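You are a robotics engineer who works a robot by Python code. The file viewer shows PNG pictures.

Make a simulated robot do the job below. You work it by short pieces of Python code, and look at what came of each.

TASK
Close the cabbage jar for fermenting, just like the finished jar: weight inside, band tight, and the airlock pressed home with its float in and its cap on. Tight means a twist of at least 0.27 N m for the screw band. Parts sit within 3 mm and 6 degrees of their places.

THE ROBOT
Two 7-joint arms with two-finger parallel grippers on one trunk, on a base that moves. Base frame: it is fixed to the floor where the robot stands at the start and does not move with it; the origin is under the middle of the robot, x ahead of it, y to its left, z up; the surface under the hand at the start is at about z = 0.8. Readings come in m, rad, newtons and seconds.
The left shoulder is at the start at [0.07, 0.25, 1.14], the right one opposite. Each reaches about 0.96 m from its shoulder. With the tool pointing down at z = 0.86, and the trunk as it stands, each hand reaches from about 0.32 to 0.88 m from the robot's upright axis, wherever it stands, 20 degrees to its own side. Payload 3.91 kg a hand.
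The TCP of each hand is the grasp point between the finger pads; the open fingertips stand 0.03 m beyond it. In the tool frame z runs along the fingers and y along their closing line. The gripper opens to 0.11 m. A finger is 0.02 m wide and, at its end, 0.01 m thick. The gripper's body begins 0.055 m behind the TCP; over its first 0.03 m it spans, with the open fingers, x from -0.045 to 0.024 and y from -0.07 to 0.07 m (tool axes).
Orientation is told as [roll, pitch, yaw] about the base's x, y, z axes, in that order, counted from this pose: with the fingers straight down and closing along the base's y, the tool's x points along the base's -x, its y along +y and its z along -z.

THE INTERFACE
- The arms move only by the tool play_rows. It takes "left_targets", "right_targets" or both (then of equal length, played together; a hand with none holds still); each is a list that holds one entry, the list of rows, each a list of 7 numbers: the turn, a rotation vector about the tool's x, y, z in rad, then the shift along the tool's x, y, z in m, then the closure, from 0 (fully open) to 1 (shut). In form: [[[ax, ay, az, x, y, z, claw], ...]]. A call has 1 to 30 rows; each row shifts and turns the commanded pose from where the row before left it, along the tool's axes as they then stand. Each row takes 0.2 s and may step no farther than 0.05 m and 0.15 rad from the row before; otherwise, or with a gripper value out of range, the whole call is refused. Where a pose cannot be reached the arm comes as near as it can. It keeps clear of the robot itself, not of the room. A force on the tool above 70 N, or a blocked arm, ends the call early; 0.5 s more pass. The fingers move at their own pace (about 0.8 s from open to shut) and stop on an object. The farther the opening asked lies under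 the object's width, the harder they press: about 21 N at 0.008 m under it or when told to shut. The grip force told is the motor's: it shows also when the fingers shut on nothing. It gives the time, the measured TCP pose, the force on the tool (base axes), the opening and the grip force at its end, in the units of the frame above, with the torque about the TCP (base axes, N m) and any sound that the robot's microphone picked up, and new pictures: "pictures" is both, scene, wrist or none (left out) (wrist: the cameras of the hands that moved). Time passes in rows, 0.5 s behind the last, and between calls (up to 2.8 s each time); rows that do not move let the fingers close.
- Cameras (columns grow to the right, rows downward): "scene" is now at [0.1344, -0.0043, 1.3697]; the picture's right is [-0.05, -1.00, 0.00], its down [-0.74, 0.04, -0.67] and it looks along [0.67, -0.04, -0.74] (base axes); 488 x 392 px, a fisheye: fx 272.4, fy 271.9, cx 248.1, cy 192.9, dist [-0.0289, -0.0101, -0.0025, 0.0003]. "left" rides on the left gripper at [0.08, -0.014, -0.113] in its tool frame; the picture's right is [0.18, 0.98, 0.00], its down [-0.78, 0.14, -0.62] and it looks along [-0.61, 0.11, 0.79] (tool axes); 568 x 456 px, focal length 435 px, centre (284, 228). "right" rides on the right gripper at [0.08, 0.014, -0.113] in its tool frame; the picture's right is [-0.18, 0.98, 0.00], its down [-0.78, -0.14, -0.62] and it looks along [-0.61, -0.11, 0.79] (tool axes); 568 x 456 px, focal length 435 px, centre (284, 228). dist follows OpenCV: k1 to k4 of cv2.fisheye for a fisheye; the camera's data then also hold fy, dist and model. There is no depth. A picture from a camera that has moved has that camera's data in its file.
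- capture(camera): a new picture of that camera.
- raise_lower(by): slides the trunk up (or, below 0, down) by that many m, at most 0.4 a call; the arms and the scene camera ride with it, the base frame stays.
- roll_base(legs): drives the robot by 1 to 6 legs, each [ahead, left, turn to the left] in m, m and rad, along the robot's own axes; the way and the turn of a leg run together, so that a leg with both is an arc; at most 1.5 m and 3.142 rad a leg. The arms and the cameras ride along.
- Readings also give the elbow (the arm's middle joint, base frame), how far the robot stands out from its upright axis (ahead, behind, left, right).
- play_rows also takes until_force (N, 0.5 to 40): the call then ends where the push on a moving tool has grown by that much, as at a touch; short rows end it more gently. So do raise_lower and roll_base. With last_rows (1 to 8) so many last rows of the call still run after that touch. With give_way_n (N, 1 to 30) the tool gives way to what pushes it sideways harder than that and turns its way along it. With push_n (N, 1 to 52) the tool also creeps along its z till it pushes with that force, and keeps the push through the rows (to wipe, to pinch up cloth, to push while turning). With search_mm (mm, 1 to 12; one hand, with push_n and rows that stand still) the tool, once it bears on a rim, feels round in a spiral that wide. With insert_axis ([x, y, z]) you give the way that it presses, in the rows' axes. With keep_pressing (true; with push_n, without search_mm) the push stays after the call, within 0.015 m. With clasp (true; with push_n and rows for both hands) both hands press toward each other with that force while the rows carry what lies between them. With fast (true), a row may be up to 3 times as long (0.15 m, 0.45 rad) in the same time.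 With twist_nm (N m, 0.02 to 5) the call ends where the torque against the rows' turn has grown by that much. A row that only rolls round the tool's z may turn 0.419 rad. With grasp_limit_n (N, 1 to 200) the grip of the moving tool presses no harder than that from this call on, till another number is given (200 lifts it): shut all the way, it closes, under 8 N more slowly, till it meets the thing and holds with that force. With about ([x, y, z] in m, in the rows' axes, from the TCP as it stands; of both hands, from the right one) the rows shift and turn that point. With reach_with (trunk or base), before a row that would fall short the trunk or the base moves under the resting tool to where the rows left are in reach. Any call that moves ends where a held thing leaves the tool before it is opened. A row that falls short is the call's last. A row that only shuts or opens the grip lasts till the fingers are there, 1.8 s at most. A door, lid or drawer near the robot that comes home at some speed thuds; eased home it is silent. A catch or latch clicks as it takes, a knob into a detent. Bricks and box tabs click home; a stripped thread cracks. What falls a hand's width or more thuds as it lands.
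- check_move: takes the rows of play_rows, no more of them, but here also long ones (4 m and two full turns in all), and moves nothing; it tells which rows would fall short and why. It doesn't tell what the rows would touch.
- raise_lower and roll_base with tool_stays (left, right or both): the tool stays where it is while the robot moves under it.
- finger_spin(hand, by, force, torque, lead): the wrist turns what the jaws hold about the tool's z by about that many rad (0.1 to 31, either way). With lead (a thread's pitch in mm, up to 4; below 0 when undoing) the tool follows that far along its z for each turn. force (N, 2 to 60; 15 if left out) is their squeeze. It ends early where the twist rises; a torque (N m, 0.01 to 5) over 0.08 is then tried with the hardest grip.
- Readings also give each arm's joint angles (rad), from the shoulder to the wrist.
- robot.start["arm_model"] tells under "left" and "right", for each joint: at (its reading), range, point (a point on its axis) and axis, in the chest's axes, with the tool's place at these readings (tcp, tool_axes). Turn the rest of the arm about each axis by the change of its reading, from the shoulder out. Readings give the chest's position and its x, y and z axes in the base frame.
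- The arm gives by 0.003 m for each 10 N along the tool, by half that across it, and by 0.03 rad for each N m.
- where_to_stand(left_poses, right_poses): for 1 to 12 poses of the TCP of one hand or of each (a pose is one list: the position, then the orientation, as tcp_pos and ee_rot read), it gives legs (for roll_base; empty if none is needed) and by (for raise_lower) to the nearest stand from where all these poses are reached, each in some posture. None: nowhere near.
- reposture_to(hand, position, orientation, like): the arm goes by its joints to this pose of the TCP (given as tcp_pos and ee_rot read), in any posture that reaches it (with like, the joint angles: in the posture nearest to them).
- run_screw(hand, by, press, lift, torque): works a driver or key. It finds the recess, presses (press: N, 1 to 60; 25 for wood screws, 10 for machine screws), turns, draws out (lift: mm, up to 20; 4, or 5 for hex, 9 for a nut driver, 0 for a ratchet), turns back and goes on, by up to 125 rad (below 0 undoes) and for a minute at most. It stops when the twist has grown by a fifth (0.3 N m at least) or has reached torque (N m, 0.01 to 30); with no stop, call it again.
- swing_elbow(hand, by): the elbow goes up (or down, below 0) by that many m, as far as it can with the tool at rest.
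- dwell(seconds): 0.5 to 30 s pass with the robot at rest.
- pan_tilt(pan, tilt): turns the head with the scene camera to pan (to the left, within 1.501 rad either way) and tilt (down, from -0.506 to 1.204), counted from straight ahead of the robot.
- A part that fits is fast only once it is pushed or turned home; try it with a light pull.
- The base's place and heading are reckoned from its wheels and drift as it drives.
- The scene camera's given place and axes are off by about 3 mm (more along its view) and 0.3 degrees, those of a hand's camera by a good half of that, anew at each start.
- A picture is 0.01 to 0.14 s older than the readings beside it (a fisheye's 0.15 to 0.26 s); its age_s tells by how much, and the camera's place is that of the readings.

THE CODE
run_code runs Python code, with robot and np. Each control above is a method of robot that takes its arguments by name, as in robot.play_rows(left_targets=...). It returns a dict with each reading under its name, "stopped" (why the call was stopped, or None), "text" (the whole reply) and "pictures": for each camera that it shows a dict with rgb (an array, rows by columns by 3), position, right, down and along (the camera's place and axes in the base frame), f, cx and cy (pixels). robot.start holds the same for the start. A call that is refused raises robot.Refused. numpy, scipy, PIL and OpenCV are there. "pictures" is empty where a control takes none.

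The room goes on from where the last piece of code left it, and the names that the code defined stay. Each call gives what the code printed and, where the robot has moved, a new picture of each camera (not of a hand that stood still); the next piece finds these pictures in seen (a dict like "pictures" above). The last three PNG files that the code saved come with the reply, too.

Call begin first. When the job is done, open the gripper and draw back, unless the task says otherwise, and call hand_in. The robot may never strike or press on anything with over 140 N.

Request:
begin()

```text
The code runs in /workdir/runs/start0.
clock: 0.0
left_tcp_pos: [0.5118, 0.1904, 1.1443]
left_ee_rot: [-0.001, 0.003, 0.0]
left_wrist_force: [-0.3, -0.1, -0.1]
left_wrist_torque: [-0.03, -0.01, 0.02]
left_finger_gap: 0.1102
left_grip_force: 0.0
left_joint angles: [1.653, 0.716, -1.133, 1.894, 1.799, -2.011, 1.243]
left_elbow: [0.3822, 0.4992, 1.1757]
right_tcp_pos: [0.4591, -0.2024, 1.098]
right_ee_rot: [-0.001, 0.002, -0.001]
right_wrist_force: [-0.6, -0.1, -0.1]
right_wrist_torque: [-0.03, 0.01, 0.0]
right_finger_gap: 0.1099
right_grip_force: 0.0
right_joint angles: [1.497, 0.794, -1.033, 2.114, -1.356, 2.011, -1.789]
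right_elbow: [0.3633, -0.5199, 1.1282]
trunk travel left (down, up): [-0.575, 0.365]
robot x, y, heading: [0.0024, -0.0001, -0.002]
stands out: [0.563, 0.29, 0.579, 0.605]
chest position: [0.0053, 0.0008, 1.1403]
chest axes: [[1.0, 0.0, -0.0038], [0.0, 1.0, 0.0001], [0.0038, -0.0001, 1.0]]
head pan, tilt: [-0.054, 0.829]
at 0 s; pictures: scene, right, left
```

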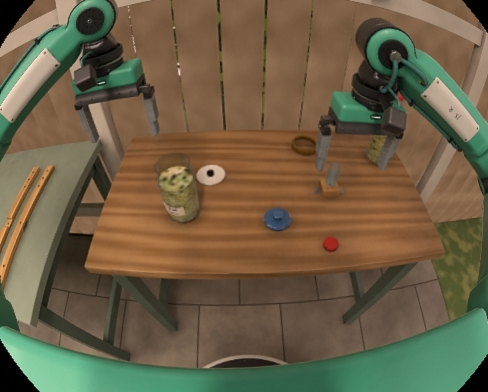

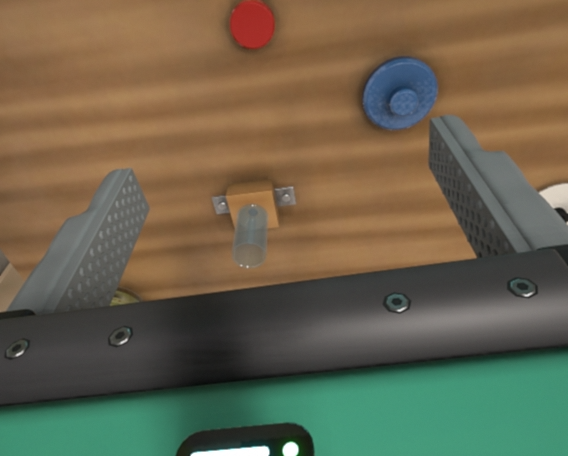

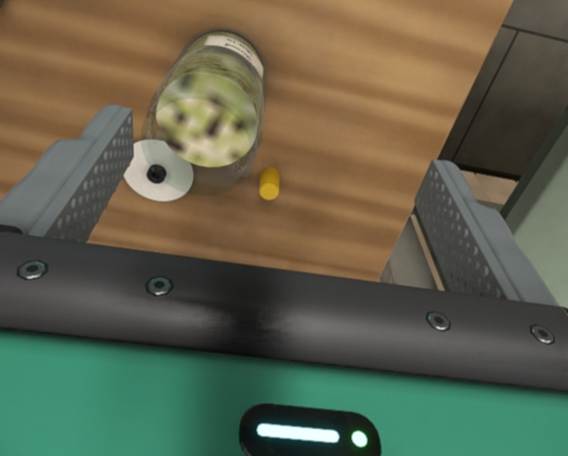

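```python
import numpy as np, cv2
from PIL import Image
print(robot.start.keys())
for k,v in robot.start['pictures'].items():
    print(k,{a:(b if a!='rgb' else b.shape) for a,b in v.items()})
print(robot.start['arm_model'])
def save(img,name,scale=2,box=None):
    im=Image.fromarray(img)
    if box: im=im.crop(box)
    im=im.resize((int(im.width*scale),int(im.height*scale)),Image.LANCZOS); im.save(name)
P=robot.start['pictures']
save(P['scene']['rgb'],'s.png',3,(60,100,488,300))
```

```text
dict_keys(['stopped', 'text', 'clock', 'left_tcp_pos', 'left_ee_rot', 'left_wrist_force', 'left_wrist_torque', 'left_finger_gap', 'left_grip_force', 'left_joint angles', 'left_elbow', 'right_tcp_pos', 'right_ee_rot', 'right_wrist_force', 'right_wrist_torque', 'right_finger_gap', 'right_grip_force', 'right_joint angles', 'right_elbow', 'trunk travel left (down, up)', 'robot x, y, heading', 'stands out', 'chest position', 'chest axes', 'head pan, tilt', 'pictures', 'arm_model'])
scene {'position': array([ 0.1344, -0.0043,  1.3697]), 'right': array([-5.340e-02, -9.986e-01,  1.000e-04]), 'down': array([-0.7388,  0.0394, -0.6728]), 'along': array([ 0.6719, -0.036 , -0.7398]), 'f': 272.4, 'cx': 248.1, 'cy': 192.9, 'fy': 271.9, 'dist': array([-0.0289, -0.0101, -0.0025,  0.0003]), 'model': 'fisheye', 'age_s': 0.18, 'rgb': (392, 488, 3)}
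right {'position': array([ 0.378 , -0.1877,  1.2102]), 'right': array([1.784e-01, 9.840e-01, 1.000e-04]), 'down': array([ 0.7766, -0.1408,  0.6141]), 'along': array([ 0.6043, -0.1094, -0.7892]), 'f': 434.6, 'cx': 284.0, 'cy': 228.0, 'age_s': 0.028, 'rgb': (456, 568, 3)}
left {'position': array([0.4326, 0.1743, 1.2578]), 'right': array([-1.787e-01,  9.839e-01,  4.000e-04]), 'down': array([0.7758, 0.1407, 0.615 ]), 'along': array([ 0.6051,  0.1103, -0.7885]), 'f': 434.6, 'cx': 284.0, 'cy': 228.0, 'age_s': 0.033, 'rgb': (456, 568, 3)}
{'left': {'at': [1.65248, 0.71506, -1.13359, 1.89368, 1.79943, -2.01062, 1.24337], 'range': [[-1.15192, 2.96706], [-0.40143, 2.56563], [-2.56563, 2.56563], [0.03491, 2.51327], [-2.86234, 2.86234], [-2.00713, 2.00713], [-3.00197, 3.00197]], 'point': [[0.0656, 0.1745, 0.0006], [0.0656, 0.2501, 0.0006], [0.1559, 0.3288, 0.0083], [0.3777, 0.4987, 0.0358], [0.4296, 0.4054, 0.0906], [0.5021, 0.1898, 0.1983], [0.5025, 0.1898, 0.1433]], 'axis': [[0.0, -1.0, 0.0001], [-0.0853, 0.0001, 0.9964], [-0.7523, -0.6557, -0.0644], [0.3539, -0.3198, -0.8789], [-0.2882, 0.8567, -0.4278], [-0.9468, -0.3217, -0.0063], [-0.0067, 0.0, 1.0]], 'slides': [False, False, False, False, False, False, False], 'tcp': [0.5034, 0.1898, 0.0083], 'tool_axes': [[-1.0, 0.0, -0.0067], [0.0, 1.0, 0.0], [0.0067, 0.0, -1.0]]}, 'right': {'at': [1.49679, 0.79395, -1.03254, 2.1129, -1.3556, 2.01027, -1.78931], 'range': [[-1.15192, 2.96706], [-0.40143, 2.56563], [-2.56563, 2.56563], [0.03491, 2.51327], [-2.86234, 2.86234], [-2.00713, 2.00713], [-3.00197, 3.00197]], 'point': [[0.0656, -0.1743, 0.0006], [0.0656, -0.2499, 0.0006], [0.1495, -0.3355, -0.0053], [0.3583, -0.5231, -0.0097], [0.3998, -0.4245, 0.0448], [0.4484, -0.2022, 0.1521], [0.4488, -0.2022, 0.0971]], 'axis': [[0.0, -1.0, 0.0001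], [-0.0702, -0.0001, -0.9975], [0.6993, -0.7131, -0.0491], [-0.3044, -0.3593, 0.8822], [0.1933, 0.8836, 0.4265], [-0.9762, 0.2167, -0.0066], [0.0067, -0.0002, -1.0]], 'slides': [False, False, False, False, False, False, False], 'tcp': [0.4497, -0.2022, -0.0379], 'tool_axes': [[-1.0, 0.0, -0.0067], [0.0, 1.0, -0.0002], [0.0067, -0.0002, -1.0]]}}
at 0 s; pictures: s.png
```

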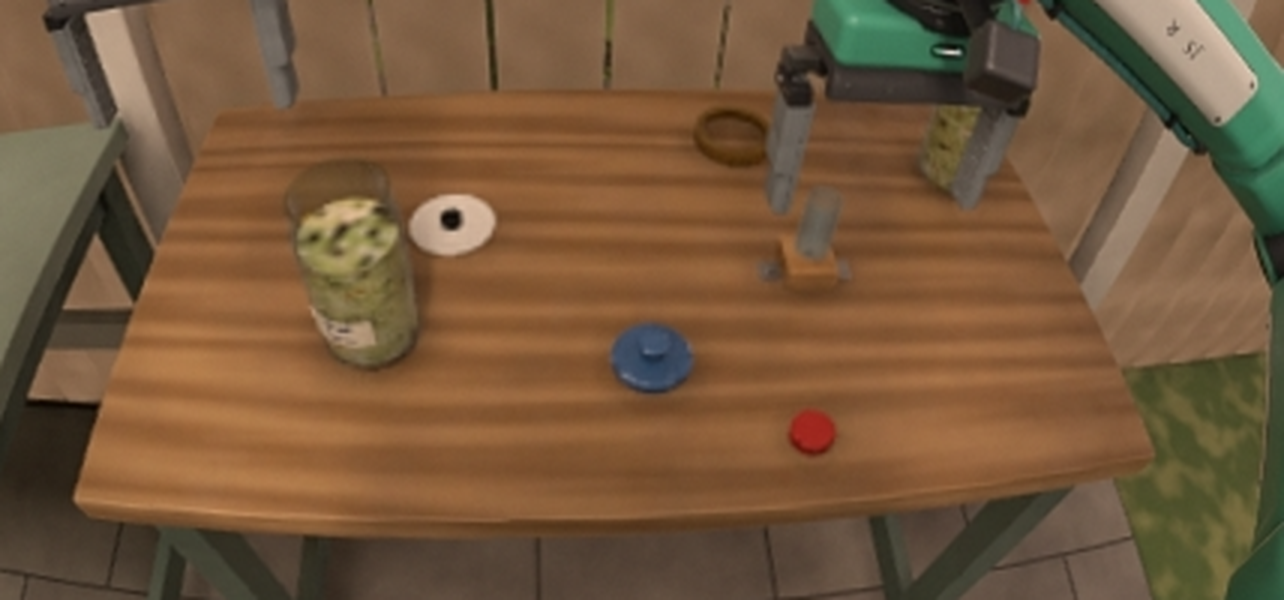

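```python
from scipy.spatial.transform import Rotation as Rot
np.set_printoptions(precision=4,suppress=True,linewidth=160)
R0=np.diag([-1.,1,-1])
def Rof(rpy): return Rot.from_euler('xyz',rpy).as_matrix()@R0
def rpyof(R): return Rot.from_matrix(R@R0.T).as_euler('xyz')
S={'last':robot.start,'claw':{'left':0.,'right':0.}}
def upd(r):
    S['last']=r; return r
def pose(h):
    r=S['last']; return np.array(r[h+'_tcp_pos'],float),Rof(r[h+'_ee_rot'])
def ray(c,u,v):
    if c.get('model')=='fisheye':
        K=np.array([[c['f'],0,c['cx']],[0,c['fy'],c['cy']],[0,0,1]])
        x,y=cv2.fisheye.undistortPoints(np.array([[[u,v]]],float),K,np.array(c['dist'],float))[0,0]
    else: x,y=(u-c['cx'])/c['f'],(v-c['cy'])/c['f']
    d=x*np.array(c['right'])+y*np.array(c['down'])+np.array(c['along'])
    return np.array(c['position'],float),d/np.linalg.norm(d)
def onz(c,u,v,z):
    o,d=ray(c,u,v); return o+d*(z-o[2])/d[2]
def proj(c,p):
    p=np.atleast_2d(p)-np.array(c['position'])
    q=np.stack([p@c['right'],p@c['down'],p@c['along']],1)
    if c.get('model')=='fisheye':
        K=np.array([[c['f'],0,c['cx']],[0,c['fy'],c['cy']],[0,0,1]])
        return cv2.fisheye.distortPoints((q[:,:2]/q[:,2:]).reshape(-1,1,2),K,np.array(c['dist'],float)).reshape(-1,2)
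    return q[:,:2]/q[:,2:]*c['f']+[c['cx'],c['cy']]
def tri(*obs):
    A=np.zeros((3,3));b=np.zeros(3);rs=[ray(*o) for o in obs]
    for o,d in rs:
        M=np.eye(3)-np.outer(d,d);A+=M;b+=M@o
    p=np.linalg.solve(A,b)
    return p,[round(float(np.linalg.norm(np.cross(p-o,d))),4) for o,d in rs]
def mkrows(p0,Ra,p1,Rb,claw,step=0.03,astep=0.12,n=None):
    rv=Rot.from_matrix(Ra.T@Rb).as_rotvec(); d=np.array(p1)-p0
    if n is None: n=int(max(1,np.ceil(np.linalg.norm(d)/step),np.ceil(np.linalg.norm(rv)/astep)))
    rows=[];R=Ra.copy()
    for i in range(n):
        rows.append([*(rv/n),*(R.T@d/n),claw]); R=R@Rot.from_rotvec(rv/n).as_matrix()
    return [[float(x) for x in r] for r in rows]
def rep(h,r=None):
    r=r or S['last']
    print(h,'t',r['clock'],'pos',np.array(r[h+'_tcp_pos']),'rot',np.array(r[h+'_ee_rot']),'F',r[h+'_wrist_force'],'T',r[h+'_wrist_torque'],'gap',r[h+'_finger_gap'],'grip',r[h+'_grip_force'],'stop',r['stopped'])
    for l in r['text'].split('\n'):
        if any(w in l.lower() for w in ['sound','heard','click','thud','short','microph','mean']): print('   >>',l)
def play(h,rows,**kw):
    r=upd(robot.play_rows(**{h+'_targets':[rows]},**kw)); S['claw'][h]=rows[-1][6]; return r
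def goto(h,p=None,rpy=None,claw=None,step=0.03,astep=0.12,R=None,quiet=False,**kw):
    p0,Ra=pose(h)
    p1=p0 if p is None else np.array(p,float)
    Rb=R if R is not None else (Ra if rpy is None else Rof(rpy))
    c=S['claw'][h] if claw is None else claw
    rows=mkrows(p0,Ra,p1,Rb,c,step,astep)
    for i in range(0,len(rows),30):
        r=play(h,rows[i:i+30],**kw)
        if r['stopped']: break
    if not quiet: rep(h)
    return r
def chk(h,p,rpy=None,R=None):
    p0,Ra=pose(h); Rb=R if R is not None else Rof(rpy)
    rows=mkrows(p0,Ra,np.array(p,float),Rb,S['claw'][h],0.05,0.15)
    if len(rows)>30: rows=mkrows(p0,Ra,np.array(p,float),Rb,S['claw'][h],n=30)
    print(robot.check_move(**{h+'_targets':[rows]})['text'])
def cap(c):
    r=robot.capture(camera=c); return r['pictures'][c]
P0=robot.start['pictures']
sc,L,Rr=P0['scene'],P0['left'],P0['right']
print('cap',tri((sc,331,243.5),(Rr,252.5,24)))
print('weight knob',tri((sc,278.3,214),(Rr,404,103)))
print('grommet',tri((sc,210.3,173),(L,156,174)))
print('airlock top',tri((sc,334.5,166.5),(Rr,250,254)))
print('cabbage top',tri((sc,176.5,178.5),(L,206,118)))
print('float',onz(L,269,190,0.82))
print('band',onz(sc,304.5,145,0.80))
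print('finished',onz(sc,378,158,0.79))
print('jar base',onz(sc,184,208,0.79))
for u,v in [(85,267),(444,252),(133,138),(380,130)]: print(onz(sc,u,v,0.79))
```

```text
cap (array([ 0.4638, -0.2297,  0.8065]), [0.0012, 0.0012])
weight knob (array([ 0.5525, -0.105 ,  0.8225]), [0.002, 0.002])
grommet (array([0.7139, 0.0755, 0.8246]), [0.0002, 0.0002])
airlock top (array([ 0.6516, -0.2693,  0.8903]), [0.0027, 0.0027])
cabbage top (array([0.5838, 0.1392, 0.9344]), [0.0003, 0.0003])
float [0.7151 0.2076 0.82  ]
band [ 0.8667 -0.24    0.8   ]
finished [ 0.8072 -0.5128  0.79  ]
jar base [0.6134 0.1494 0.79  ]
[0.4175 0.4148 0.79  ]
[ 0.3947 -0.5963  0.79  ]
[0.9756 0.402  0.79  ]
[ 0.9904 -0.6079  0.79  ]
at 0 s; pictures: none, as the robot has not moved
```

```python
chk('right',[0.58,-0.43,1.07],[0,-0.65,-0.1])
r=goto('right',[0.58,-0.43,1.07],[0,-0.65,-0.1],step=0.03,astep=0.1)
print(r['text'])
```

```text
every row is in reach
right t 3.0 pos [ 0.5773 -0.4283  1.0699] rot [ 0.    -0.65  -0.096] F [0.4, -0.1, -0.3] T [0.0, 0.02, -0.02] gap 0.1099 grip 0.1 stop None
clock: 3.0
left_tcp_pos: [0.5127, 0.1884, 1.1441]
left_ee_rot: [0.001, 0.003, 0.0]
left_wrist_force: [0.2, 0.5, -0.2]
left_wrist_torque: [-0.03, 0.03, 0.02]
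left_finger_gap: 0.1102
left_grip_force: 0.0
left_joint angles: [1.66, 0.709, -1.127, 1.883, 1.806, -2.021, 1.243]
left_elbow: [0.3837, 0.4969, 1.1709]
right_tcp_pos: [0.5773, -0.4283, 1.0699]
right_ee_rot: [0.0, -0.65, -0.096]
right_wrist_force: [0.4, -0.1, -0.3]
right_wrist_torque: [0.0, 0.02, -0.02]
right_finger_gap: 0.1099
right_grip_force: 0.1
right_joint angles: [1.484, 1.353, -1.22, 2.058, -1.929, 1.354, -2.337]
right_elbow: [0.1746, -0.6383, 1.1309]
right joints allow a turn about the tool's z of: [5.411, -0.698]
trunk travel left (down, up): [-0.575, 0.365]
robot x, y, heading: [0.0024, -0.0001, -0.002]
stands out: [0.609, 0.29, 0.577, 0.714]
chest position: [0.0035, -0.0014, 1.1349]
chest axes: [[1.0, 0.0, -0.0034], [0.0, 1.0, 0.0008], [0.0034, -0.0008, 1.0]]
head pan, tilt: [-0.054, 0.829]
at 3 s; pictures: scene, right
```

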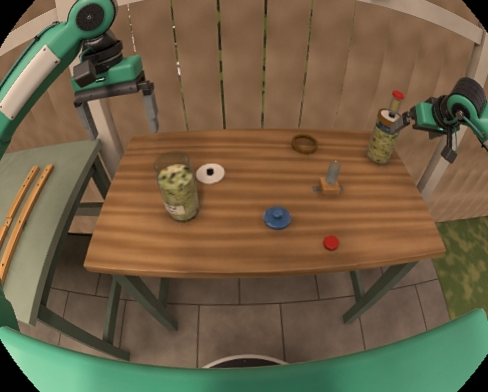

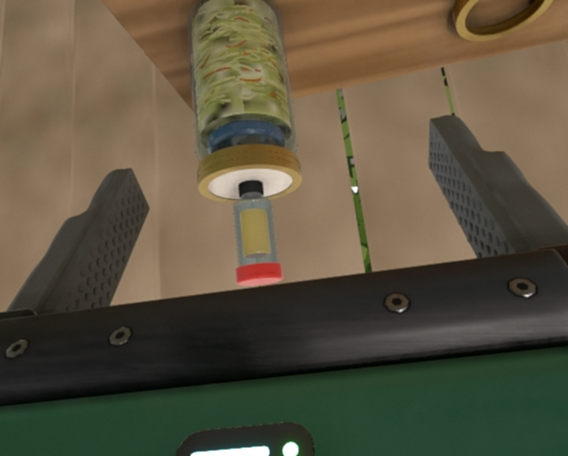

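```python
F1=seen['right']; SC1=seen['scene']
def saver(c,name,box=None,scale=3):
    # crop box in the raw picture, turned upright
    im=Image.fromarray(c['rgb'])
    if box: im=im.crop(box)
    im=im.resize((int(im.width*scale),int(im.height*scale)),Image.BICUBIC); im.save(name)
def grid(c,name,box,scale=4,stepg=20,pts=None):
    x0,y0,x1,y1=[int(b) for b in box]
    x0=max(0,x0);y0=max(0,y0);x1=min(x1,c['rgb'].shape[1]);y1=min(y1,c['rgb'].shape[0])
    im=cv2.resize(np.ascontiguousarray(c['rgb'][y0:y1,x0:x1]),None,fx=scale,fy=scale,interpolation=cv2.INTER_CUBIC)
    for u in range((x0//stepg+1)*stepg,x1,stepg):
        X=int((u-x0+.5)*scale); cv2.line(im,(X,0),(X,10),(255,255,255),1); cv2.putText(im,str(u),(X-14,24),0,0.45,(255,255,255),1)
    for v in range((y0//stepg+1)*stepg,y1,stepg):
        Y=int((v-y0+.5)*scale); cv2.line(im,(0,Y),(10,Y),(255,255,255),1); cv2.putText(im,str(v),(12,Y+5),0,0.45,(255,255,255),1)
    if pts is not None:
        for u,v in pts: cv2.circle(im,(int(round((u-x0+.5)*scale)),int(round((v-y0+.5)*scale))),1,(255,0,255),-1)
    if name: Image.fromarray(im).save(name)
    return im
grid(F1,'a.png',(170,0,340,300),3)
r=goto('right',[0.62,-0.47,1.0],[0,-0.95,-0.05],step=0.03,astep=0.1)
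F2=cap('right')
grid(F2,'b.png',(140,0,380,320),3)
```

```text
right t 4.4 pos [ 0.6206 -0.4708  1.0007] rot [ 0.001 -0.95  -0.053] F [0.8, 0.7, -0.2] T [-0.04, -0.03, 0.01] gap 0.1099 grip 0.0 stop None
at 4 s; pictures: scene, right, a.png, b.png
```

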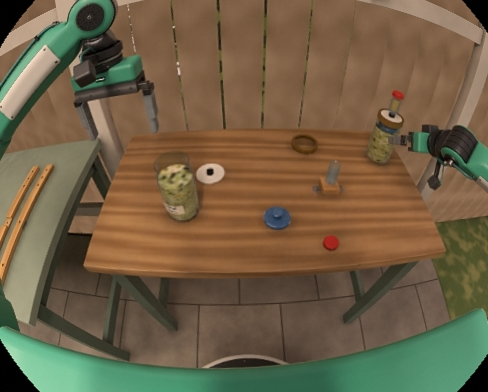

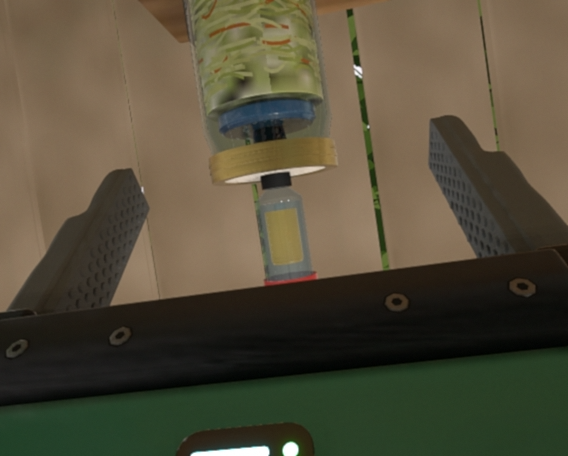

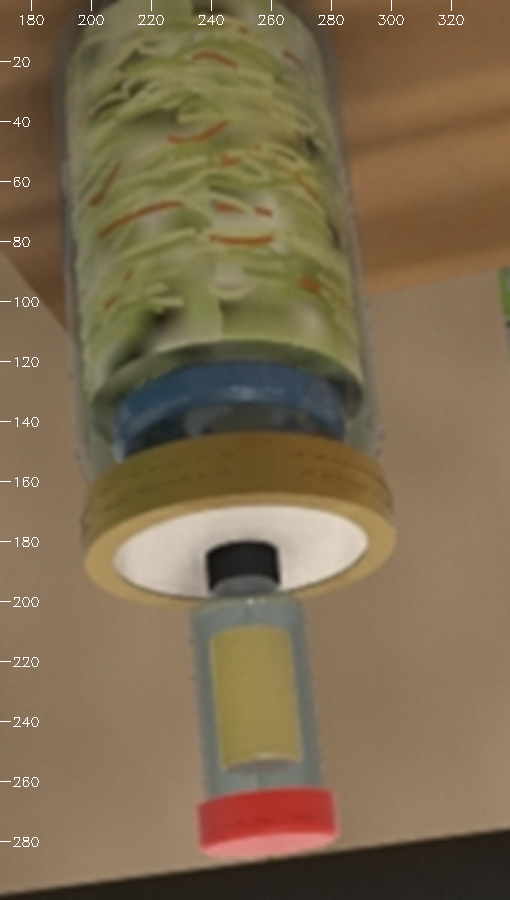

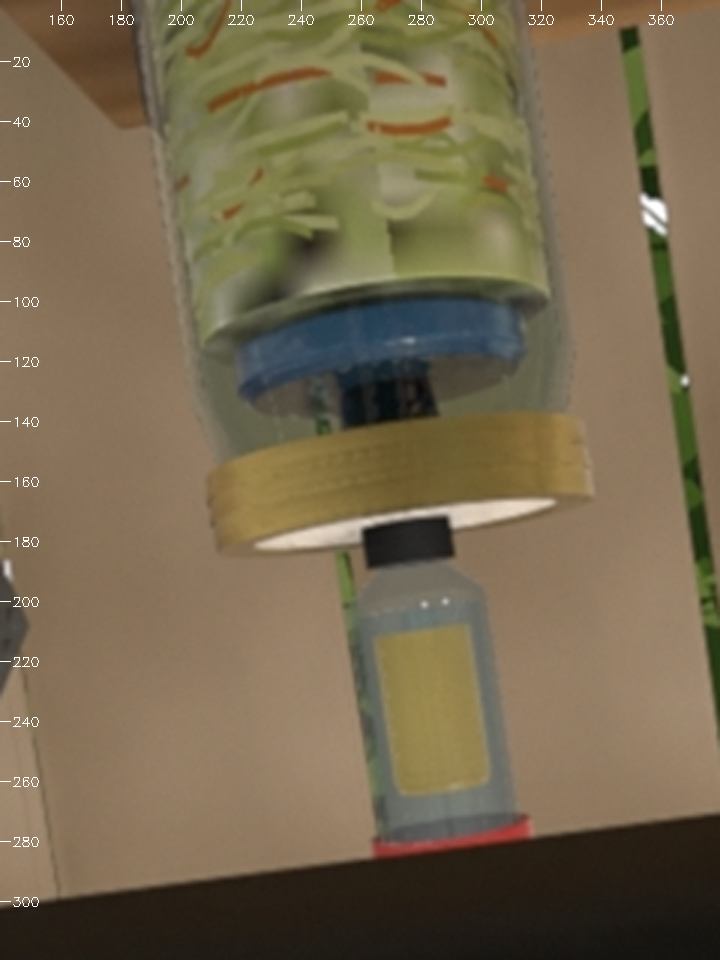

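```python
SC2=seen['scene']
grid(SC2,'a.png',(350,80,430,175),8,10)
print(tri((F1,251.3,194.5),(F2,276.3,187)))
print(tri((F1,259.8,277.5),(SC2,398,94)))
print(tri((F1,249.5,183),(F2,274,173),(SC2,390.5,115.5)))
```

```text
(array([ 0.7872, -0.4997,  0.982 ]), [0.0005, 0.0005])
(array([ 0.8056, -0.5043,  1.0514]), [0.0005, 0.0005])
(array([ 0.8047, -0.5032,  0.9681]), [0.004, 0.0024, 0.0022])
at 4 s; pictures: a.png
```

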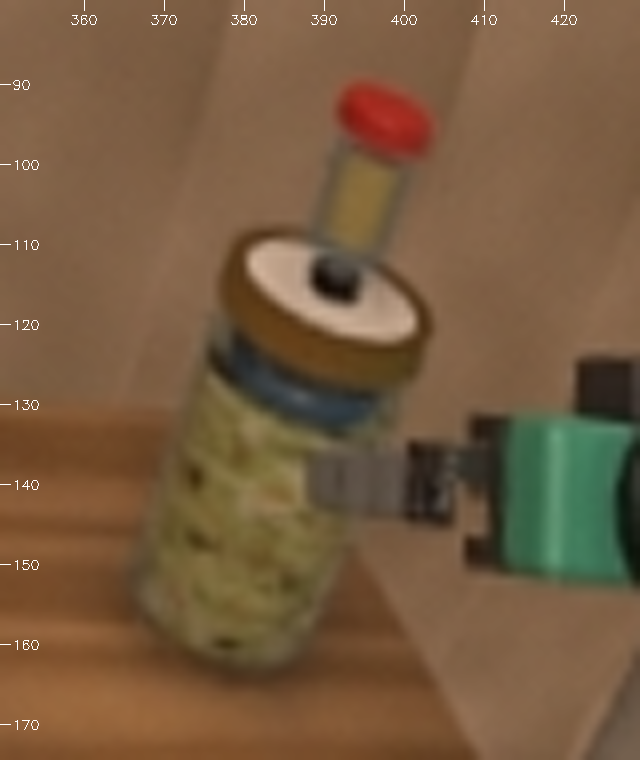

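```python
def circ(x,y,z,r,n=72):
    a=np.linspace(0,2*np.pi,n,endpoint=False); return np.stack([x+r*np.cos(a),y+r*np.sin(a),np.full(n,z)],1)
def over(c,name,circs,box=None,scale=4,pad=15,n=60):
    pts=np.vstack([proj(c,circ(*k,n=n)) for k in circs])
    if box is None: box=(pts[:,0].min()-pad,pts[:,1].min()-pad,pts[:,0].max()+pad,pts[:,1].max()+pad)
    return grid(c,name,box,scale,20,pts)
def side(ims,name):
    H=max(i.shape[0] for i in ims)
    Image.fromarray(np.hstack([np.pad(i,((0,H-i.shape[0]),(0,6),(0,0))) for i in ims])).save(name)
def edge(c,u,v,ax):
    # silhouette point of an upright cylinder with axis ax: radius and height
    o,d=ray(c,u,v); t=((np.array(ax)-o[:2])@d[:2])/(d[:2]@d[:2]); p=o+t*d
    return round(float(np.linalg.norm(p[:2]-ax)),4),round(float(p[2]),4)
ax=np.array([0.803,-0.503])
for nm,pp in dict(bandtop=[(212,179),(337.5,163)],bandbot=[(209,158),(334,141)],grom=[(260.5,176),(290.5,173),(262,188),(291,185)],body=[(258.5,202),(301.5,198),(264,278),(311,272)],flt=[(264.5,212),(296.5,209),(271,262),(303,259)],cap=[(264,280),(316,272)],wt=[(218.5,118),(313,106),(220,129),(314.5,116)],knob=[(253,126),(283,123)],jar=[(196,90),(328,90)],cab=[(207,115),(323,98)]).items():
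    print(nm,[edge(F2,u,v,ax) for u,v in pp])
for nm,pp in dict(bandtop=[(197.5,186),(301.5,178)],inner=[(207.5,186),(292,179)],cap=[(236,268),(281.5,264),(236.5,280),(283,276)]).items():
    print(nm,[edge(F1,u,v,ax) for u,v in pp])
```

```text
bandtop [(0.0457, 0.969), (0.0474, 0.9709)]
bandbot [(0.0456, 0.9537), (0.0472, 0.9547)]
grom [(0.0102, 0.9714), (0.0122, 0.9725), (0.0104, 0.9804), (0.0113, 0.9814)]
body [(0.0145, 0.9903), (0.0176, 0.9921), (0.0188, 1.047), (0.0166, 1.0478)]
flt [(0.0112, 0.9983), (0.0127, 0.9996), (0.0119, 1.036), (0.0121, 1.0373)]
cap [(0.0191, 1.0485), (0.0203, 1.0483)]
wt [(0.0344, 0.9254), (0.0357, 0.9269), (0.0345, 0.9335), (0.0357, 0.9342)]
knob [(0.0102, 0.9341), (0.0121, 0.9352)]
jar [(0.0474, 0.904), (0.0481, 0.9178)]
cab [(0.0423, 0.9225), (0.0437, 0.9226)]
bandtop [(0.0476, 0.9657), (0.0458, 0.9667)]
inner [(0.0389, 0.9657), (0.0373, 0.9661)]
cap [(0.0196, 1.0413), (0.0194, 1.0419), (0.02, 1.0516), (0.0196, 1.0523)]
at 4 s; pictures: none, as the robot has not moved
```

```python
r=goto('right',[0.53,-0.27,0.97],[0,-0.65,0.15])
A1=cap('right')
chk('left',[0.45,0.2,1.05],[0,-0.6,-0.25])
r=goto('left',[0.45,0.2,1.05],[0,-0.6,-0.25])
J1=cap('left')
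grid(A1,'a.png',(140,0,420,300),3)
grid(J1,'b.png',(100,0,460,300),3)
```

```text
right t 6.9 pos [ 0.5316 -0.2712  0.9713] rot [-0.003 -0.653  0.155] F [-0.3, 0.7, -0.3] T [0.0, 0.03, 0.01] gap 0.1099 grip 0.0 stop None
every row is in reach
left t 9.3 pos [0.4485 0.2003 1.0516] rot [ 0.004 -0.598 -0.25 ] F [0.3, -0.7, 0.0] T [-0.01, 0.01, 0.0] gap 0.1102 grip 0.0 stop None
at 9 s; pictures: scene, right, left, a.png, b.png
```

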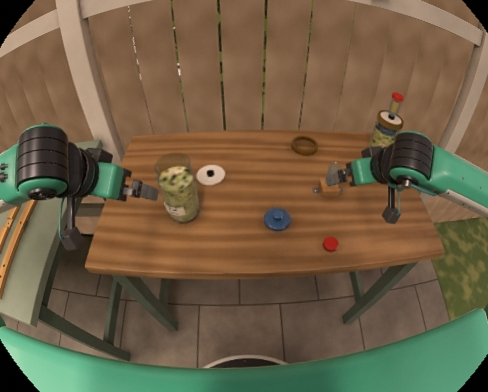

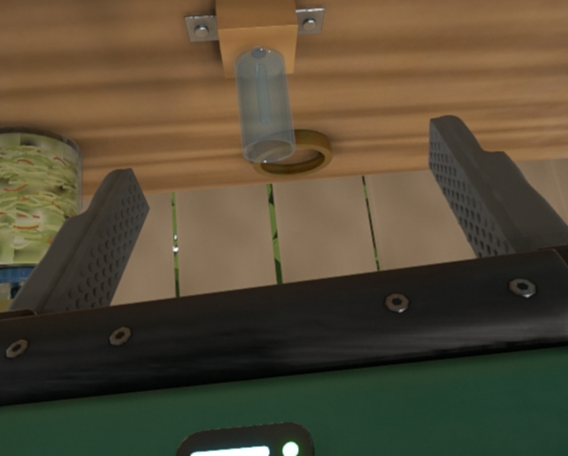

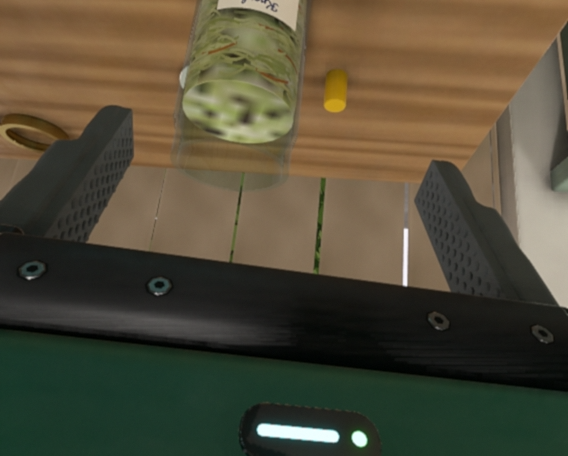

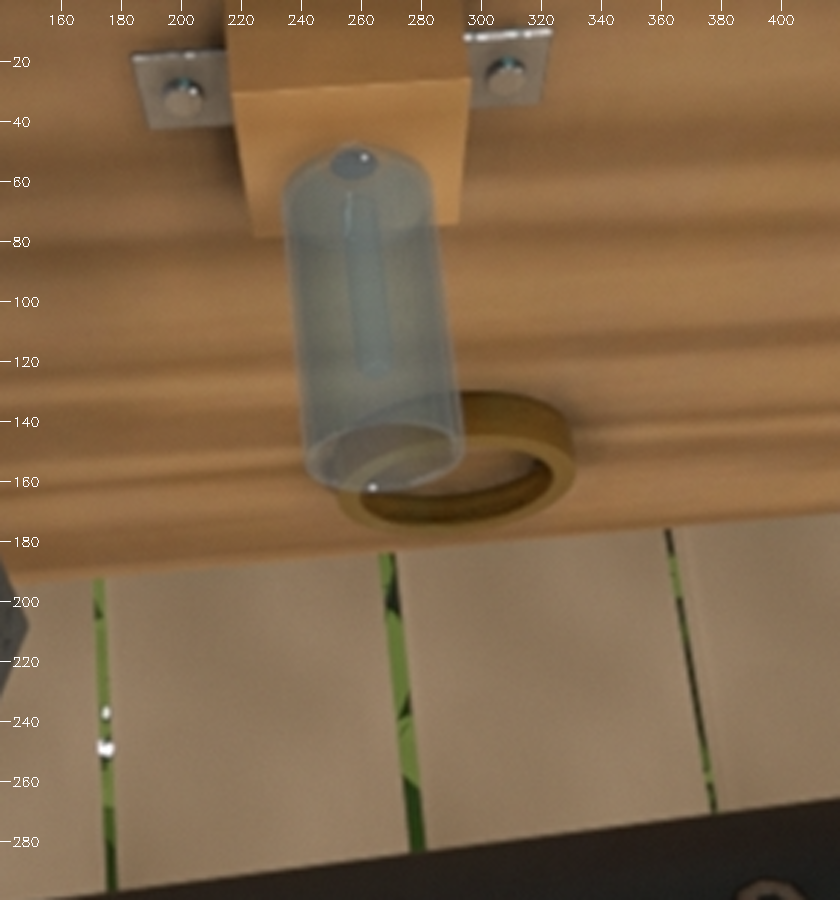

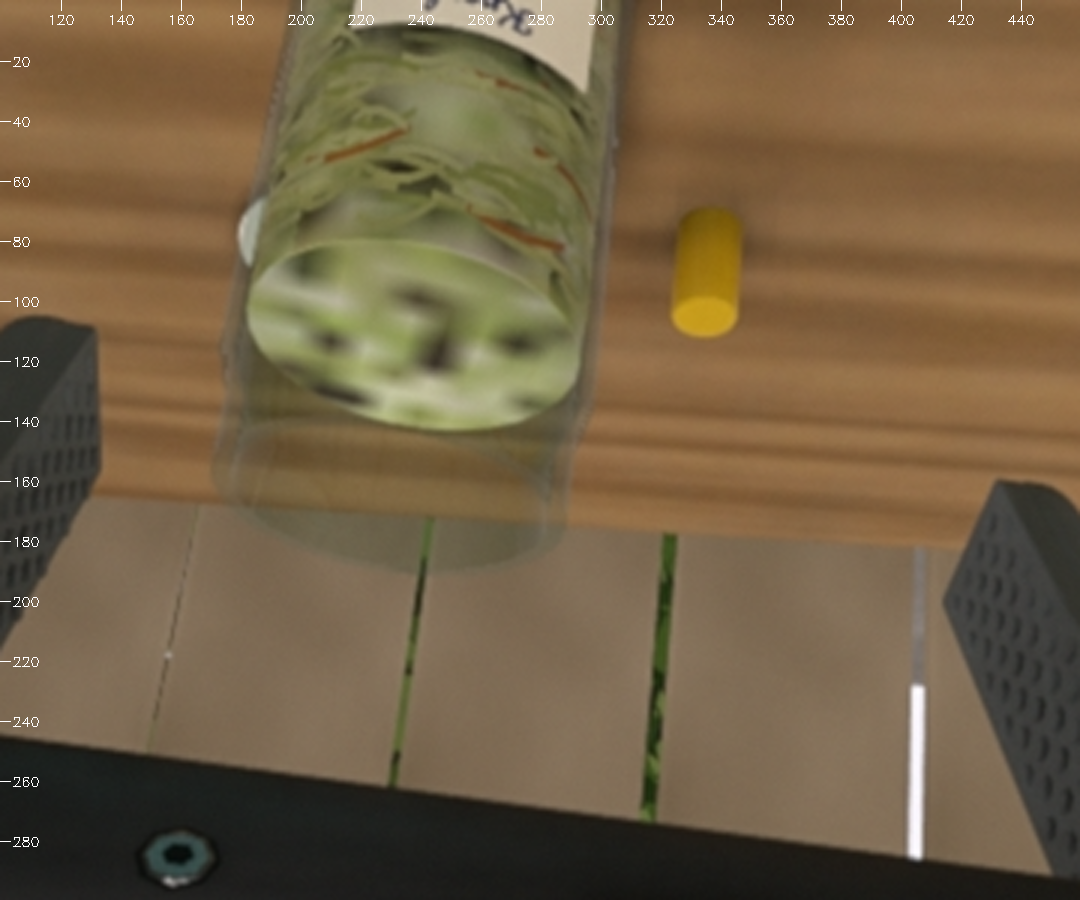

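```python
from scipy.optimize import least_squares
from scipy.ndimage import map_coordinates, gaussian_filter
def edgepts(c,k,w=4,n=72,arc=None,thr=3):
    img=gaussian_filter(c['rgb'].astype(float),(0.7,0.7,0))
    P=proj(c,circ(*k,n=n)); T=np.roll(P,-1,0)-np.roll(P,1,0); N=np.stack([T[:,1],-T[:,0]],1); N/=np.linalg.norm(N,axis=1)[:,None]
    s=np.arange(-w,w+.01,0.25); out=[]
    to=np.array(c['position'][:2])-np.array(k[:2]); a0=np.arctan2(to[1],to[0])
    for i in range(n):
        a=abs((2*np.pi*i/n-a0+np.pi)%(2*np.pi)-np.pi)  # 0 = side near the camera
        if arc is not None and not(arc[0]<=np.degrees(a)<=arc[1]): continue
        q=P[i]+s[:,None]*N[i]
        if q.min()<1 or q[:,0].max()>img.shape[1]-2 or q[:,1].max()>img.shape[0]-2: continue
        v=np.stack([map_coordinates(img[...,j],[q[:,1],q[:,0]],order=1) for j in range(3)],1)
        g=np.linalg.norm(v[4:]-v[:-4],axis=1); g=np.convolve(g,np.ones(3)/3,'same'); j=g.argmax()
        if g[j]>thr and 0<j<len(g)-1: out.append(q[j+2])
    return np.array(out).reshape(-1,2)
def cres(c,pts,k):
    P=proj(c,circ(*k,n=180)); T=np.roll(P,-1,0)-np.roll(P,1,0); N=np.stack([T[:,1],-T[:,0]],1); N/=np.linalg.norm(N,axis=1)[:,None]
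    j=np.linalg.norm(pts[:,None]-P[None],axis=2).argmin(1); return ((pts-P[j])*N[j]).sum(1)
def fitpts(obs,k,fix=()):
    k=np.array(k,float); fr=[i for i in range(4) if i not in fix]
    def f(x):
        kk=k.copy(); kk[fr]=x; return np.concatenate([cres(c,np.array(p,float),kk) for c,p in obs])
    s=least_squares(f,k[fr],loss='cauchy',f_scale=0.5,x_scale=0.001,diff_step=None); k[fr]=s.x
    return k,float(np.median(np.abs(s.fun)))
def fitc(cs,k,fix=(),ws=(5,3,2),arc=None,thr=3):
    for w in ws:
        obs=[(c,edgepts(c,k,w,arc=arc,thr=thr)) for c in cs]; obs=[o for o in obs if len(o[1])]
        k,e=fitpts(obs,k,fix)
    print('fit',k,'med px',round(e,2),[len(o[1]) for o in obs]); return k
L0,R0c=P0['left'],P0['right']
p,_=tri((L0,206,118),(J1,238,111)); print(p,_)
cab=fitc([L0,J1],[*p,0.043])
p,_=tri((L0,269,191),(J1,334.5,105)); print(p,_)
flo=fitc([L0,J1],[*p,0.012],ws=(3,2))
p,_=tri((R0c,250,254),(A1,268,152)); print(p,_)
air=fitc([R0c,A1],[*p,0.017],ws=(3,2))
side([over(L0,None,[cab,flo]),over(J1,None,[cab,flo])],'a.png')
side([over(R0c,None,[air],scale=6),over(A1,None,[air],scale=6)],'b.png')
```

```text
[0.5899 0.1386 0.9214] [0.0007, 0.0007]
fit [0.5924 0.1391 0.9232 0.0413] med px 0.28 [71, 72]
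[0.707  0.2066 0.8346] [0.0001, 0.0001]
fit [0.7075 0.2064 0.8345 0.0113] med px 0.23 [72, 72]
[ 0.6456 -0.271   0.8951] [0.0018, 0.0018]
fit [ 0.6454 -0.2713  0.8966  0.0158] med px 0.37 [72, 72]
at 9 s; pictures: a.png, b.png
```

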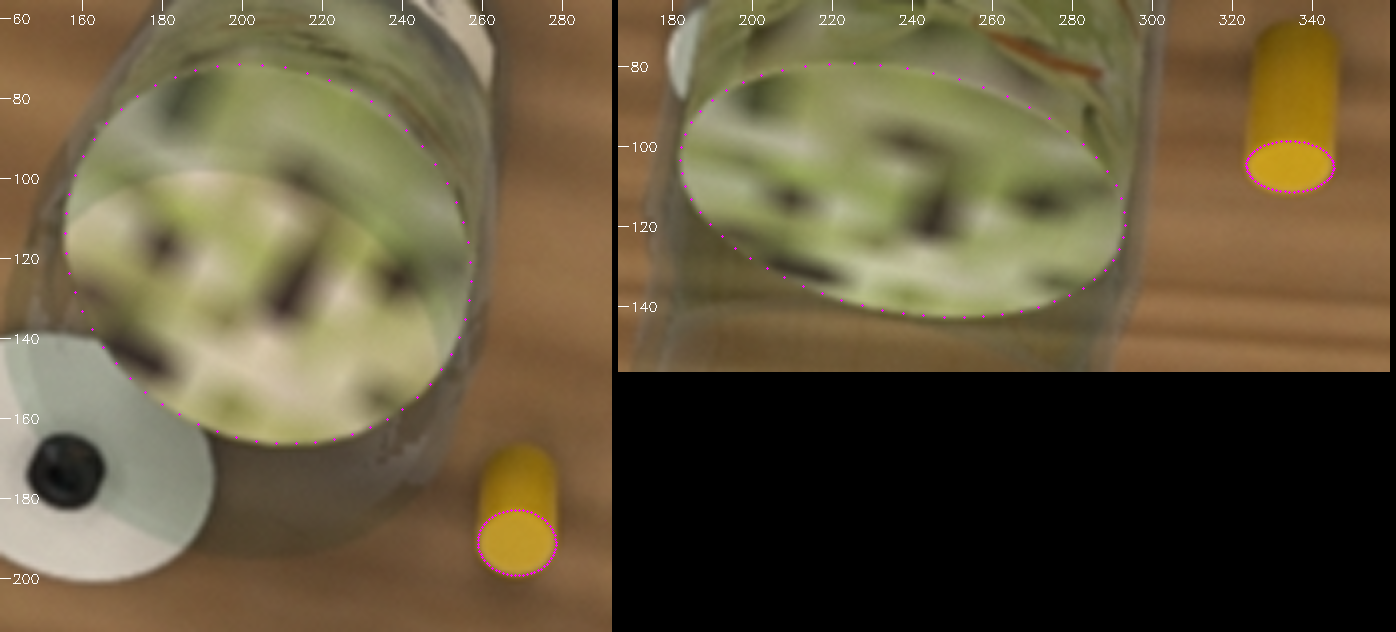

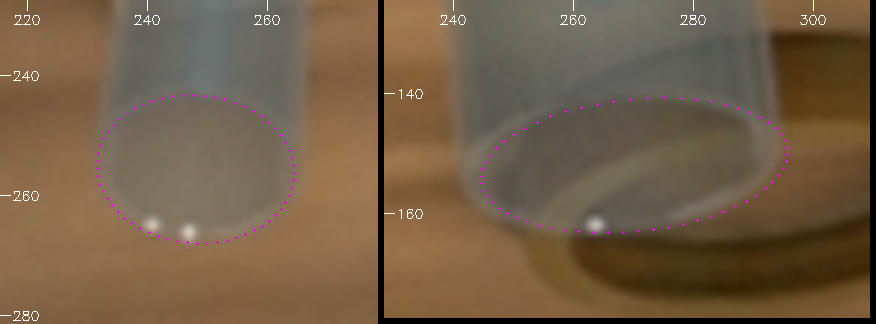

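```python
V={'left':[],'right':[]}
def snap(h):
    r=robot.capture(camera=h); c=dict(r['pictures'][h]); c['tcp'],c['R']=pose(h); c['hand']=h; V[h].append(c); return c
CAM={'right':(np.array([0.08,0.014,-0.113]),np.array([-0.61,-0.11,0.79])),'left':(np.array([0.08,-0.014,-0.113]),np.array([-0.61,0.11,0.79]))}
def lookpose(h,target,dist,rpy,uv=(284,130)):
    c=P0[h]; Rs=Rof(robot.start[h+'_ee_rot']); ps=np.array(robot.start[h+'_tcp_pos'])
    o,d=ray(c,*uv); o=Rs.T@(o-ps); d=Rs.T@d; R=Rof(rpy)
    return np.array(target)-R@(o+d*dist)
tg=[0.53,-0.17,0.81]
for rpy,dist in [([0,0,0],0.36),([0,0.3,0],0.33),([0,0,0.8],0.33),([0,0,1.5],0.36),([0,0,-0.7],0.36)]:
    p=lookpose('right',tg,dist,rpy); print(p); chk('right',p,rpy)
```

```text
[ 0.4599 -0.1577  1.0235]
every row is in reach
[ 0.5302 -0.1599  1.005 ]
every row is in reach
[ 0.4828 -0.2042  0.9963]
every row is in reach
[ 0.5128 -0.239   1.0235]
right hand would fall short: row 7, 8, 9, 10 (row 7: joint 7 at its end (1 is at the shoulder); short by 0.006 m and 0.14 rad; another posture of the arm reaches the last pose; with reach_with the robot looks for a place from which the rows are in reach)
[ 0.4843 -0.1155  1.0235]
every row is in reach
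at 9 s; pictures: scene
```

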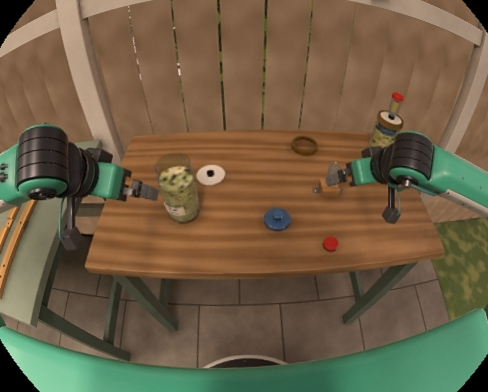

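```python
goto('right',[0.48,-0.22,1.03],[0,-0.3,0.1],quiet=True)
for rpy,dist in [([0,0,0],0.36),([0,0.3,0],0.33),([0,0,0.9],0.33),([0,-0.35,0.4],0.36),([0,0,-0.7],0.36),([0,0,-1.5],0.34),([0,0,-2.3],0.36)]:
    p=lookpose('right',tg,dist,rpy); p[2]=max(p[2],0.98)
    goto('right',p,rpy,step=0.04,astep=0.14); snap('right')
ims=[v['rgb'][:310] for v in V['right']]
while len(ims)%3: ims.append(ims[0]*0)
Image.fromarray(np.vstack([np.hstack(ims[i:i+3]) for i in range(0,len(ims),3)])).save('a.png')
```

```text
right t 12.2 pos [ 0.4612 -0.1604  1.0234] rot [ 0.005 -0.002 -0.006] F [0.9, 0.1, 0.5] T [0.02, -0.01, 0.04] gap 0.1099 grip 0.0 stop None
right t 13.5 pos [ 0.5296 -0.1592  1.0041] rot [0.003 0.297 0.003] F [0.4, -0.1, 0.2] T [-0.03, 0.0, 0.0] gap 0.1099 grip 0.0 stop None
right t 15.3 pos [ 0.4886 -0.2082  0.9968] rot [0.005 0.005 0.905] F [0.5, -0.5, -0.1] T [-0.01, -0.03, -0.01] gap 0.1099 grip 0.1 stop None
right t 16.8 pos [ 0.4051 -0.2142  0.9858] rot [-0.006 -0.324  0.438] F [0.4, 1.2, 0.4] T [0.01, 0.02, -0.02] gap 0.1099 grip 0.0 stop None
   >> right hand out of reach, approached as far as the arm can: row 5 (row 5: joint 4 at its end (1 is at the shoulder); short by 0.008 m and 0.052 rad)
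right t 19.1 pos [ 0.4859 -0.1134  1.0265] rot [-0.001  0.002 -0.7  ] F [0.1, 0.4, -0.3] T [0.02, 0.0, 0.01] gap 0.1099 grip 0.1 stop None
right t 20.8 pos [ 0.5331 -0.1083  1.0013] rot [ 0.006 -0.005 -1.499] F [-0.3, -0.2, -0.3] T [-0.02, 0.02, -0.04] gap 0.1099 grip 0.0 stop None
right t 22.4 pos [ 0.5879 -0.124   1.0244] rot [-0.011 -0.002 -2.305] F [1.0, -0.1, 0.2] T [0.03, -0.01, 0.02] gap 0.1099 grip 0.0 stop None
at 22 s; pictures: scene, right, a.png
```

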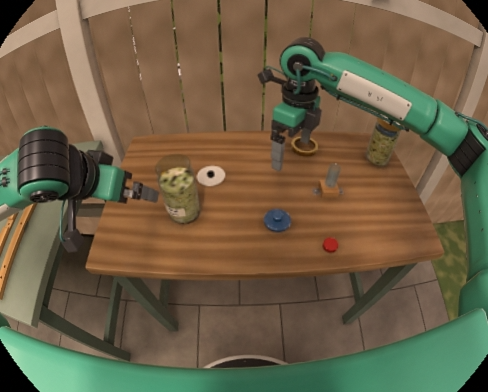

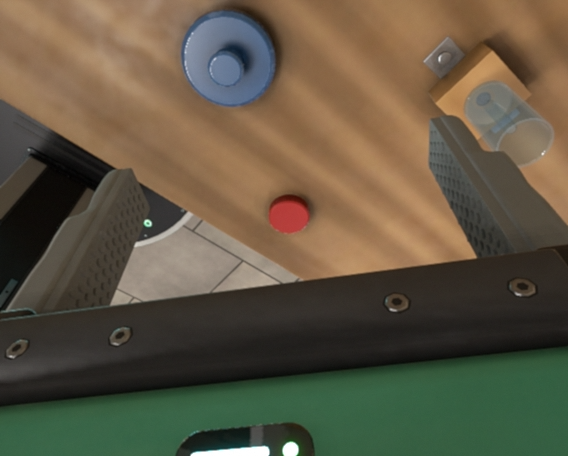

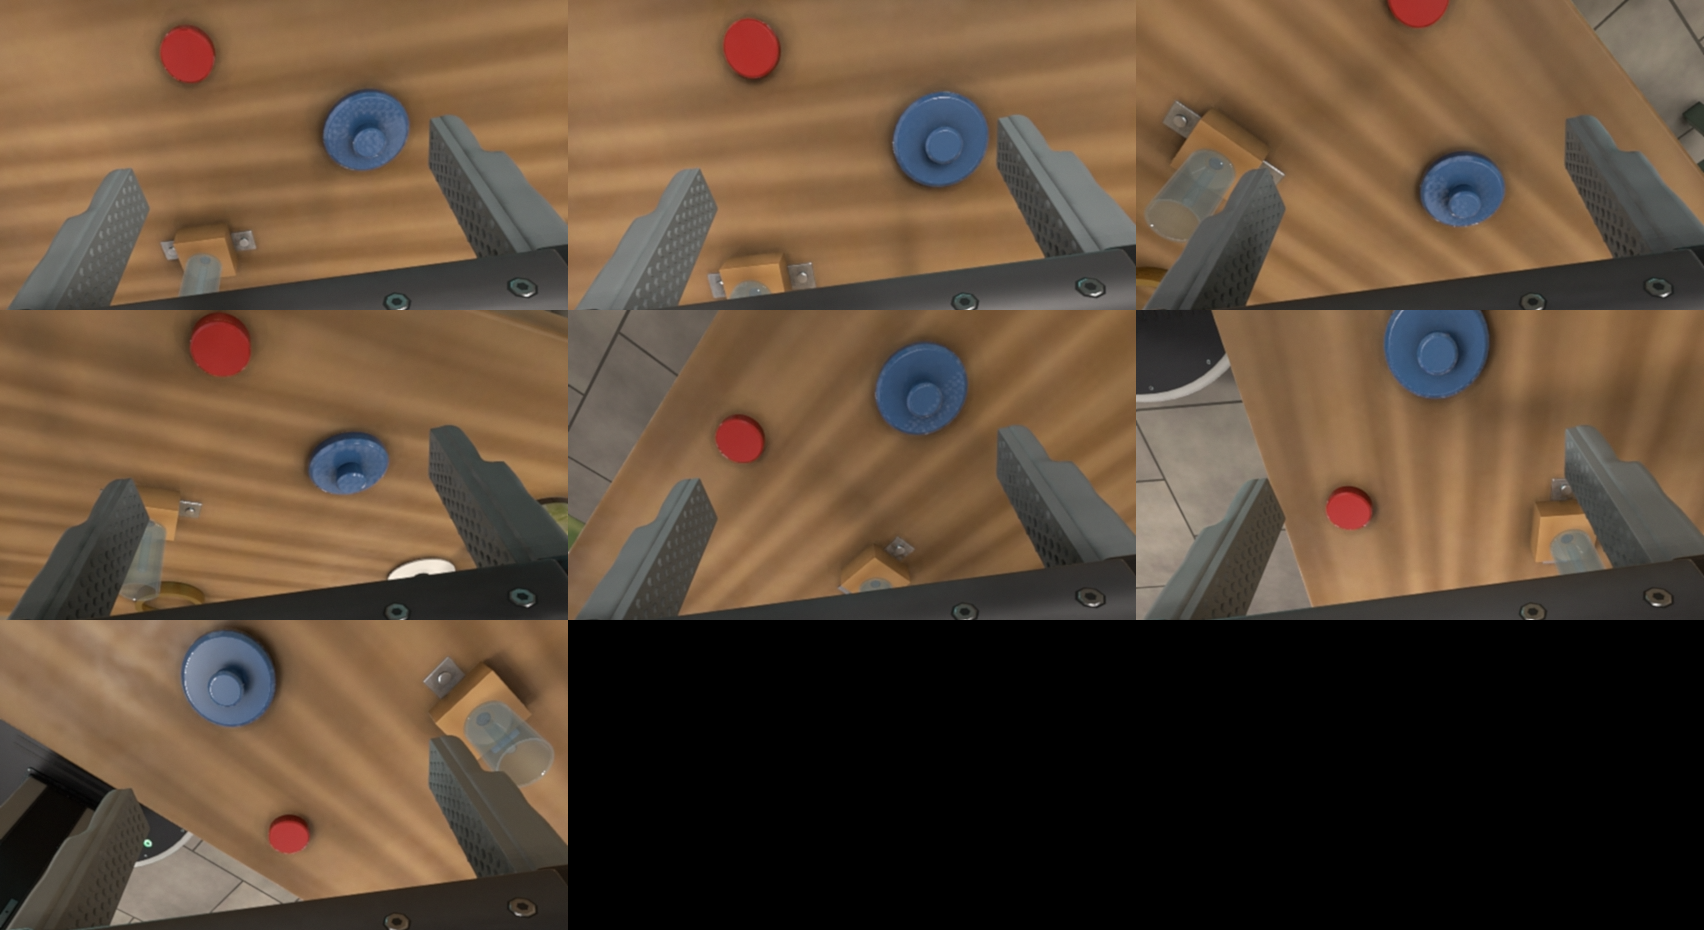

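```python
from scipy import ndimage as ndi
def score(c,col):
    a=gaussian_filter(c['rgb'].astype(float),(0.5,0.5,0)); r,g,b=a[...,0],a[...,1],a[...,2]; s=r+g+b+1e-6
    if col=='red': return (r-1.0*g*2.2)/s
    if col=='blue': return (b-r)/s-0.0
    if col=='yellow': return (g-2.6*b)/s
DIRS=np.stack([np.cos(np.arange(24)*np.pi/12),np.sin(np.arange(24)*np.pi/12)],1)
def outline(c,col,p,up=4):
    s=score(c,col); u,v=proj(c,p)[0]
    m=s>0; lab,n=ndi.label(m); 
    if not(0<=v<m.shape[0] and 0<=u<m.shape[1]): return None
    l=lab[int(v),int(u)]
    if l==0: return None
    m=ndi.binary_fill_holes(lab==l)
    ys,xs=np.nonzero(m)
    if ys.min()<2 or xs.min()<2: return None
    # refine: strongest chroma step along rays from the middle
    a=c['rgb'].astype(float); ch={'red':a[...,0]-1.5*a[...,1],'blue':a[...,2]-a[...,0]*0.8,'yellow':a[...,1]-2*a[...,2]}[col]
    cx,cy=xs.mean(),ys.mean(); pts=[]
    for t in np.arange(0,2*np.pi,np.pi/60):
        d=np.array([np.cos(t),np.sin(t)]); rr=np.arange(0,120,0.25)
        mm=map_coordinates(m.astype(float),[cy+rr*d[1],cx+rr*d[0]],order=1); r0=rr[np.nonzero(mm>0.5)[0].max()]
        rr=r0+np.arange(-3,3.01,0.1); vv=map_coordinates(ch,[cy+rr*d[1],cx+rr*d[0]],order=1)
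        mid=(vv[:5].mean()+vv[-5:].mean())/2; j=np.nonzero(vv>mid)[0]
        if len(j): pts.append([cx,cy]+rr[j.max()]*d)
    return np.array(pts)
def sup(pts): return (pts@DIRS.T).max(0)
def cylsup(c,x,y,z0,z1,r): return sup(proj(c,np.vstack([circ(x,y,z0,r,48),circ(x,y,z1,r,48)])))
def adj(c,cal,dp=None):
    c2=dict(c); R=c['R']; t=c['tcp']
    A=np.stack([c['right'],c['down'],c['along']],1); o=np.array(c['position'])+R@cal[:3]; A=R@Rot.from_rotvec(cal[3:6]).as_matrix()@R.T@A
    if dp is not None:
        Q=Rot.from_rotvec(dp[3:]).as_matrix(); o=t+dp[:3]+Q@(o-t); A=Q@A
    c2['position']=o; c2['right'],c2['down'],c2['along']=A.T; return c2
for c,h,st in [(P0['right'],'right',robot.start),(P0['left'],'left',robot.start)]:
    c['tcp']=np.array(st[h+'_tcp_pos']); c['R']=Rof(st[h+'_ee_rot']); c['hand']=h
VR=[P0['right']]+V['right']
obs=[]
for i,c in enumerate(VR):
    for j,(col,p) in enumerate([('red',[0.4638,-0.2297,0.8065]),('blue',[0.5525,-0.105,0.815])]):
        o=outline(c,col,p)
        if o is not None: obs.append((i,j,sup(o)))
print([(i,j) for i,j,_ in obs])
def ba(VS,obs,objs0,sp=0.0007,sr=0.003):
    no=len(objs0)
    def f(x):
        cal=x[:6]; ob=x[6:6+5*no].reshape(no,5); dp=x[6+5*no:].reshape(-1,6); cs=[adj(c,cal,d) for c,d in zip(VS,dp)]
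        r=[(cylsup(cs[i],*ob[j])-s)/1.0 for i,j,s in obs]
        r=[np.sign(a)*np.sqrt(np.log1p(a*a)) for a in r]
        return np.concatenate(r+[cal[:3]/0.002,cal[3:]/0.003,(dp[:,:3]/sp).ravel(),(dp[:,3:]/sr).ravel()])
    x0=np.concatenate([np.zeros(6),np.ravel(objs0),np.zeros(6*len(VS))])
    s=least_squares(f,x0,x_scale=0.001); x=s.x
    cov=np.linalg.inv(s.jac.T@s.jac); sd=np.sqrt(np.diag(cov))
    print('cal',x[:6],'+-',sd[:6]); print(x[6:6+5*no].reshape(no,5)); print(sd[6:6+5*no].reshape(no,5)); print(x[6+5*no:].reshape(-1,6)); print('med',np.median(np.abs(s.fun[:24*len(obs)])))
    return x
x=ba(VR,obs,[[0.4638,-0.2297,0.797,0.808,0.0195],[0.5525,-0.105,0.797,0.808,0.035]])
```

```text
[(0, 1), (1, 0), (1, 1), (2, 0), (2, 1), (3, 1), (4, 0), (4, 1), (5, 0), (5, 1), (6, 0), (7, 0), (7, 1)]
cal [ 0.0003  0.0018  0.0012 -0.0023 -0.0017 -0.0003] +- [0.0013 0.0009 0.0018 0.0024 0.0023 0.0029]
[[ 0.4637 -0.2281  0.8018  0.8118  0.0188]
 [ 0.5485 -0.1052  0.8068  0.8118  0.0342]]
[[0.0007 0.0006 0.0019 0.0019 0.0002]
 [0.0005 0.0007 0.002  0.002  0.0003]]
[[ 0.0002 -0.0001  0.0002  0.0002 -0.0017 -0.0005]
 [-0.0003  0.0001  0.0001  0.0004  0.0007  0.0003]
 [-0.0004  0.     -0.0007 -0.      0.0012 -0.0011]
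 [-0.0001  0.0001 -0.      0.0002  0.0005  0.0003]
 [ 0.0002  0.0001 -0.0001  0.0004  0.     -0.0002]
 [ 0.0001 -0.0003  0.0001 -0.0014 -0.0007  0.0009]
 [-0.0001  0.0002  0.      0.0007  0.0005 -0.0006]
 [ 0.0003 -0.0001  0.0004 -0.0018  0.      0.0008]]
med 0.22453378325773896
at 22 s; pictures: none, as the robot has not moved
```

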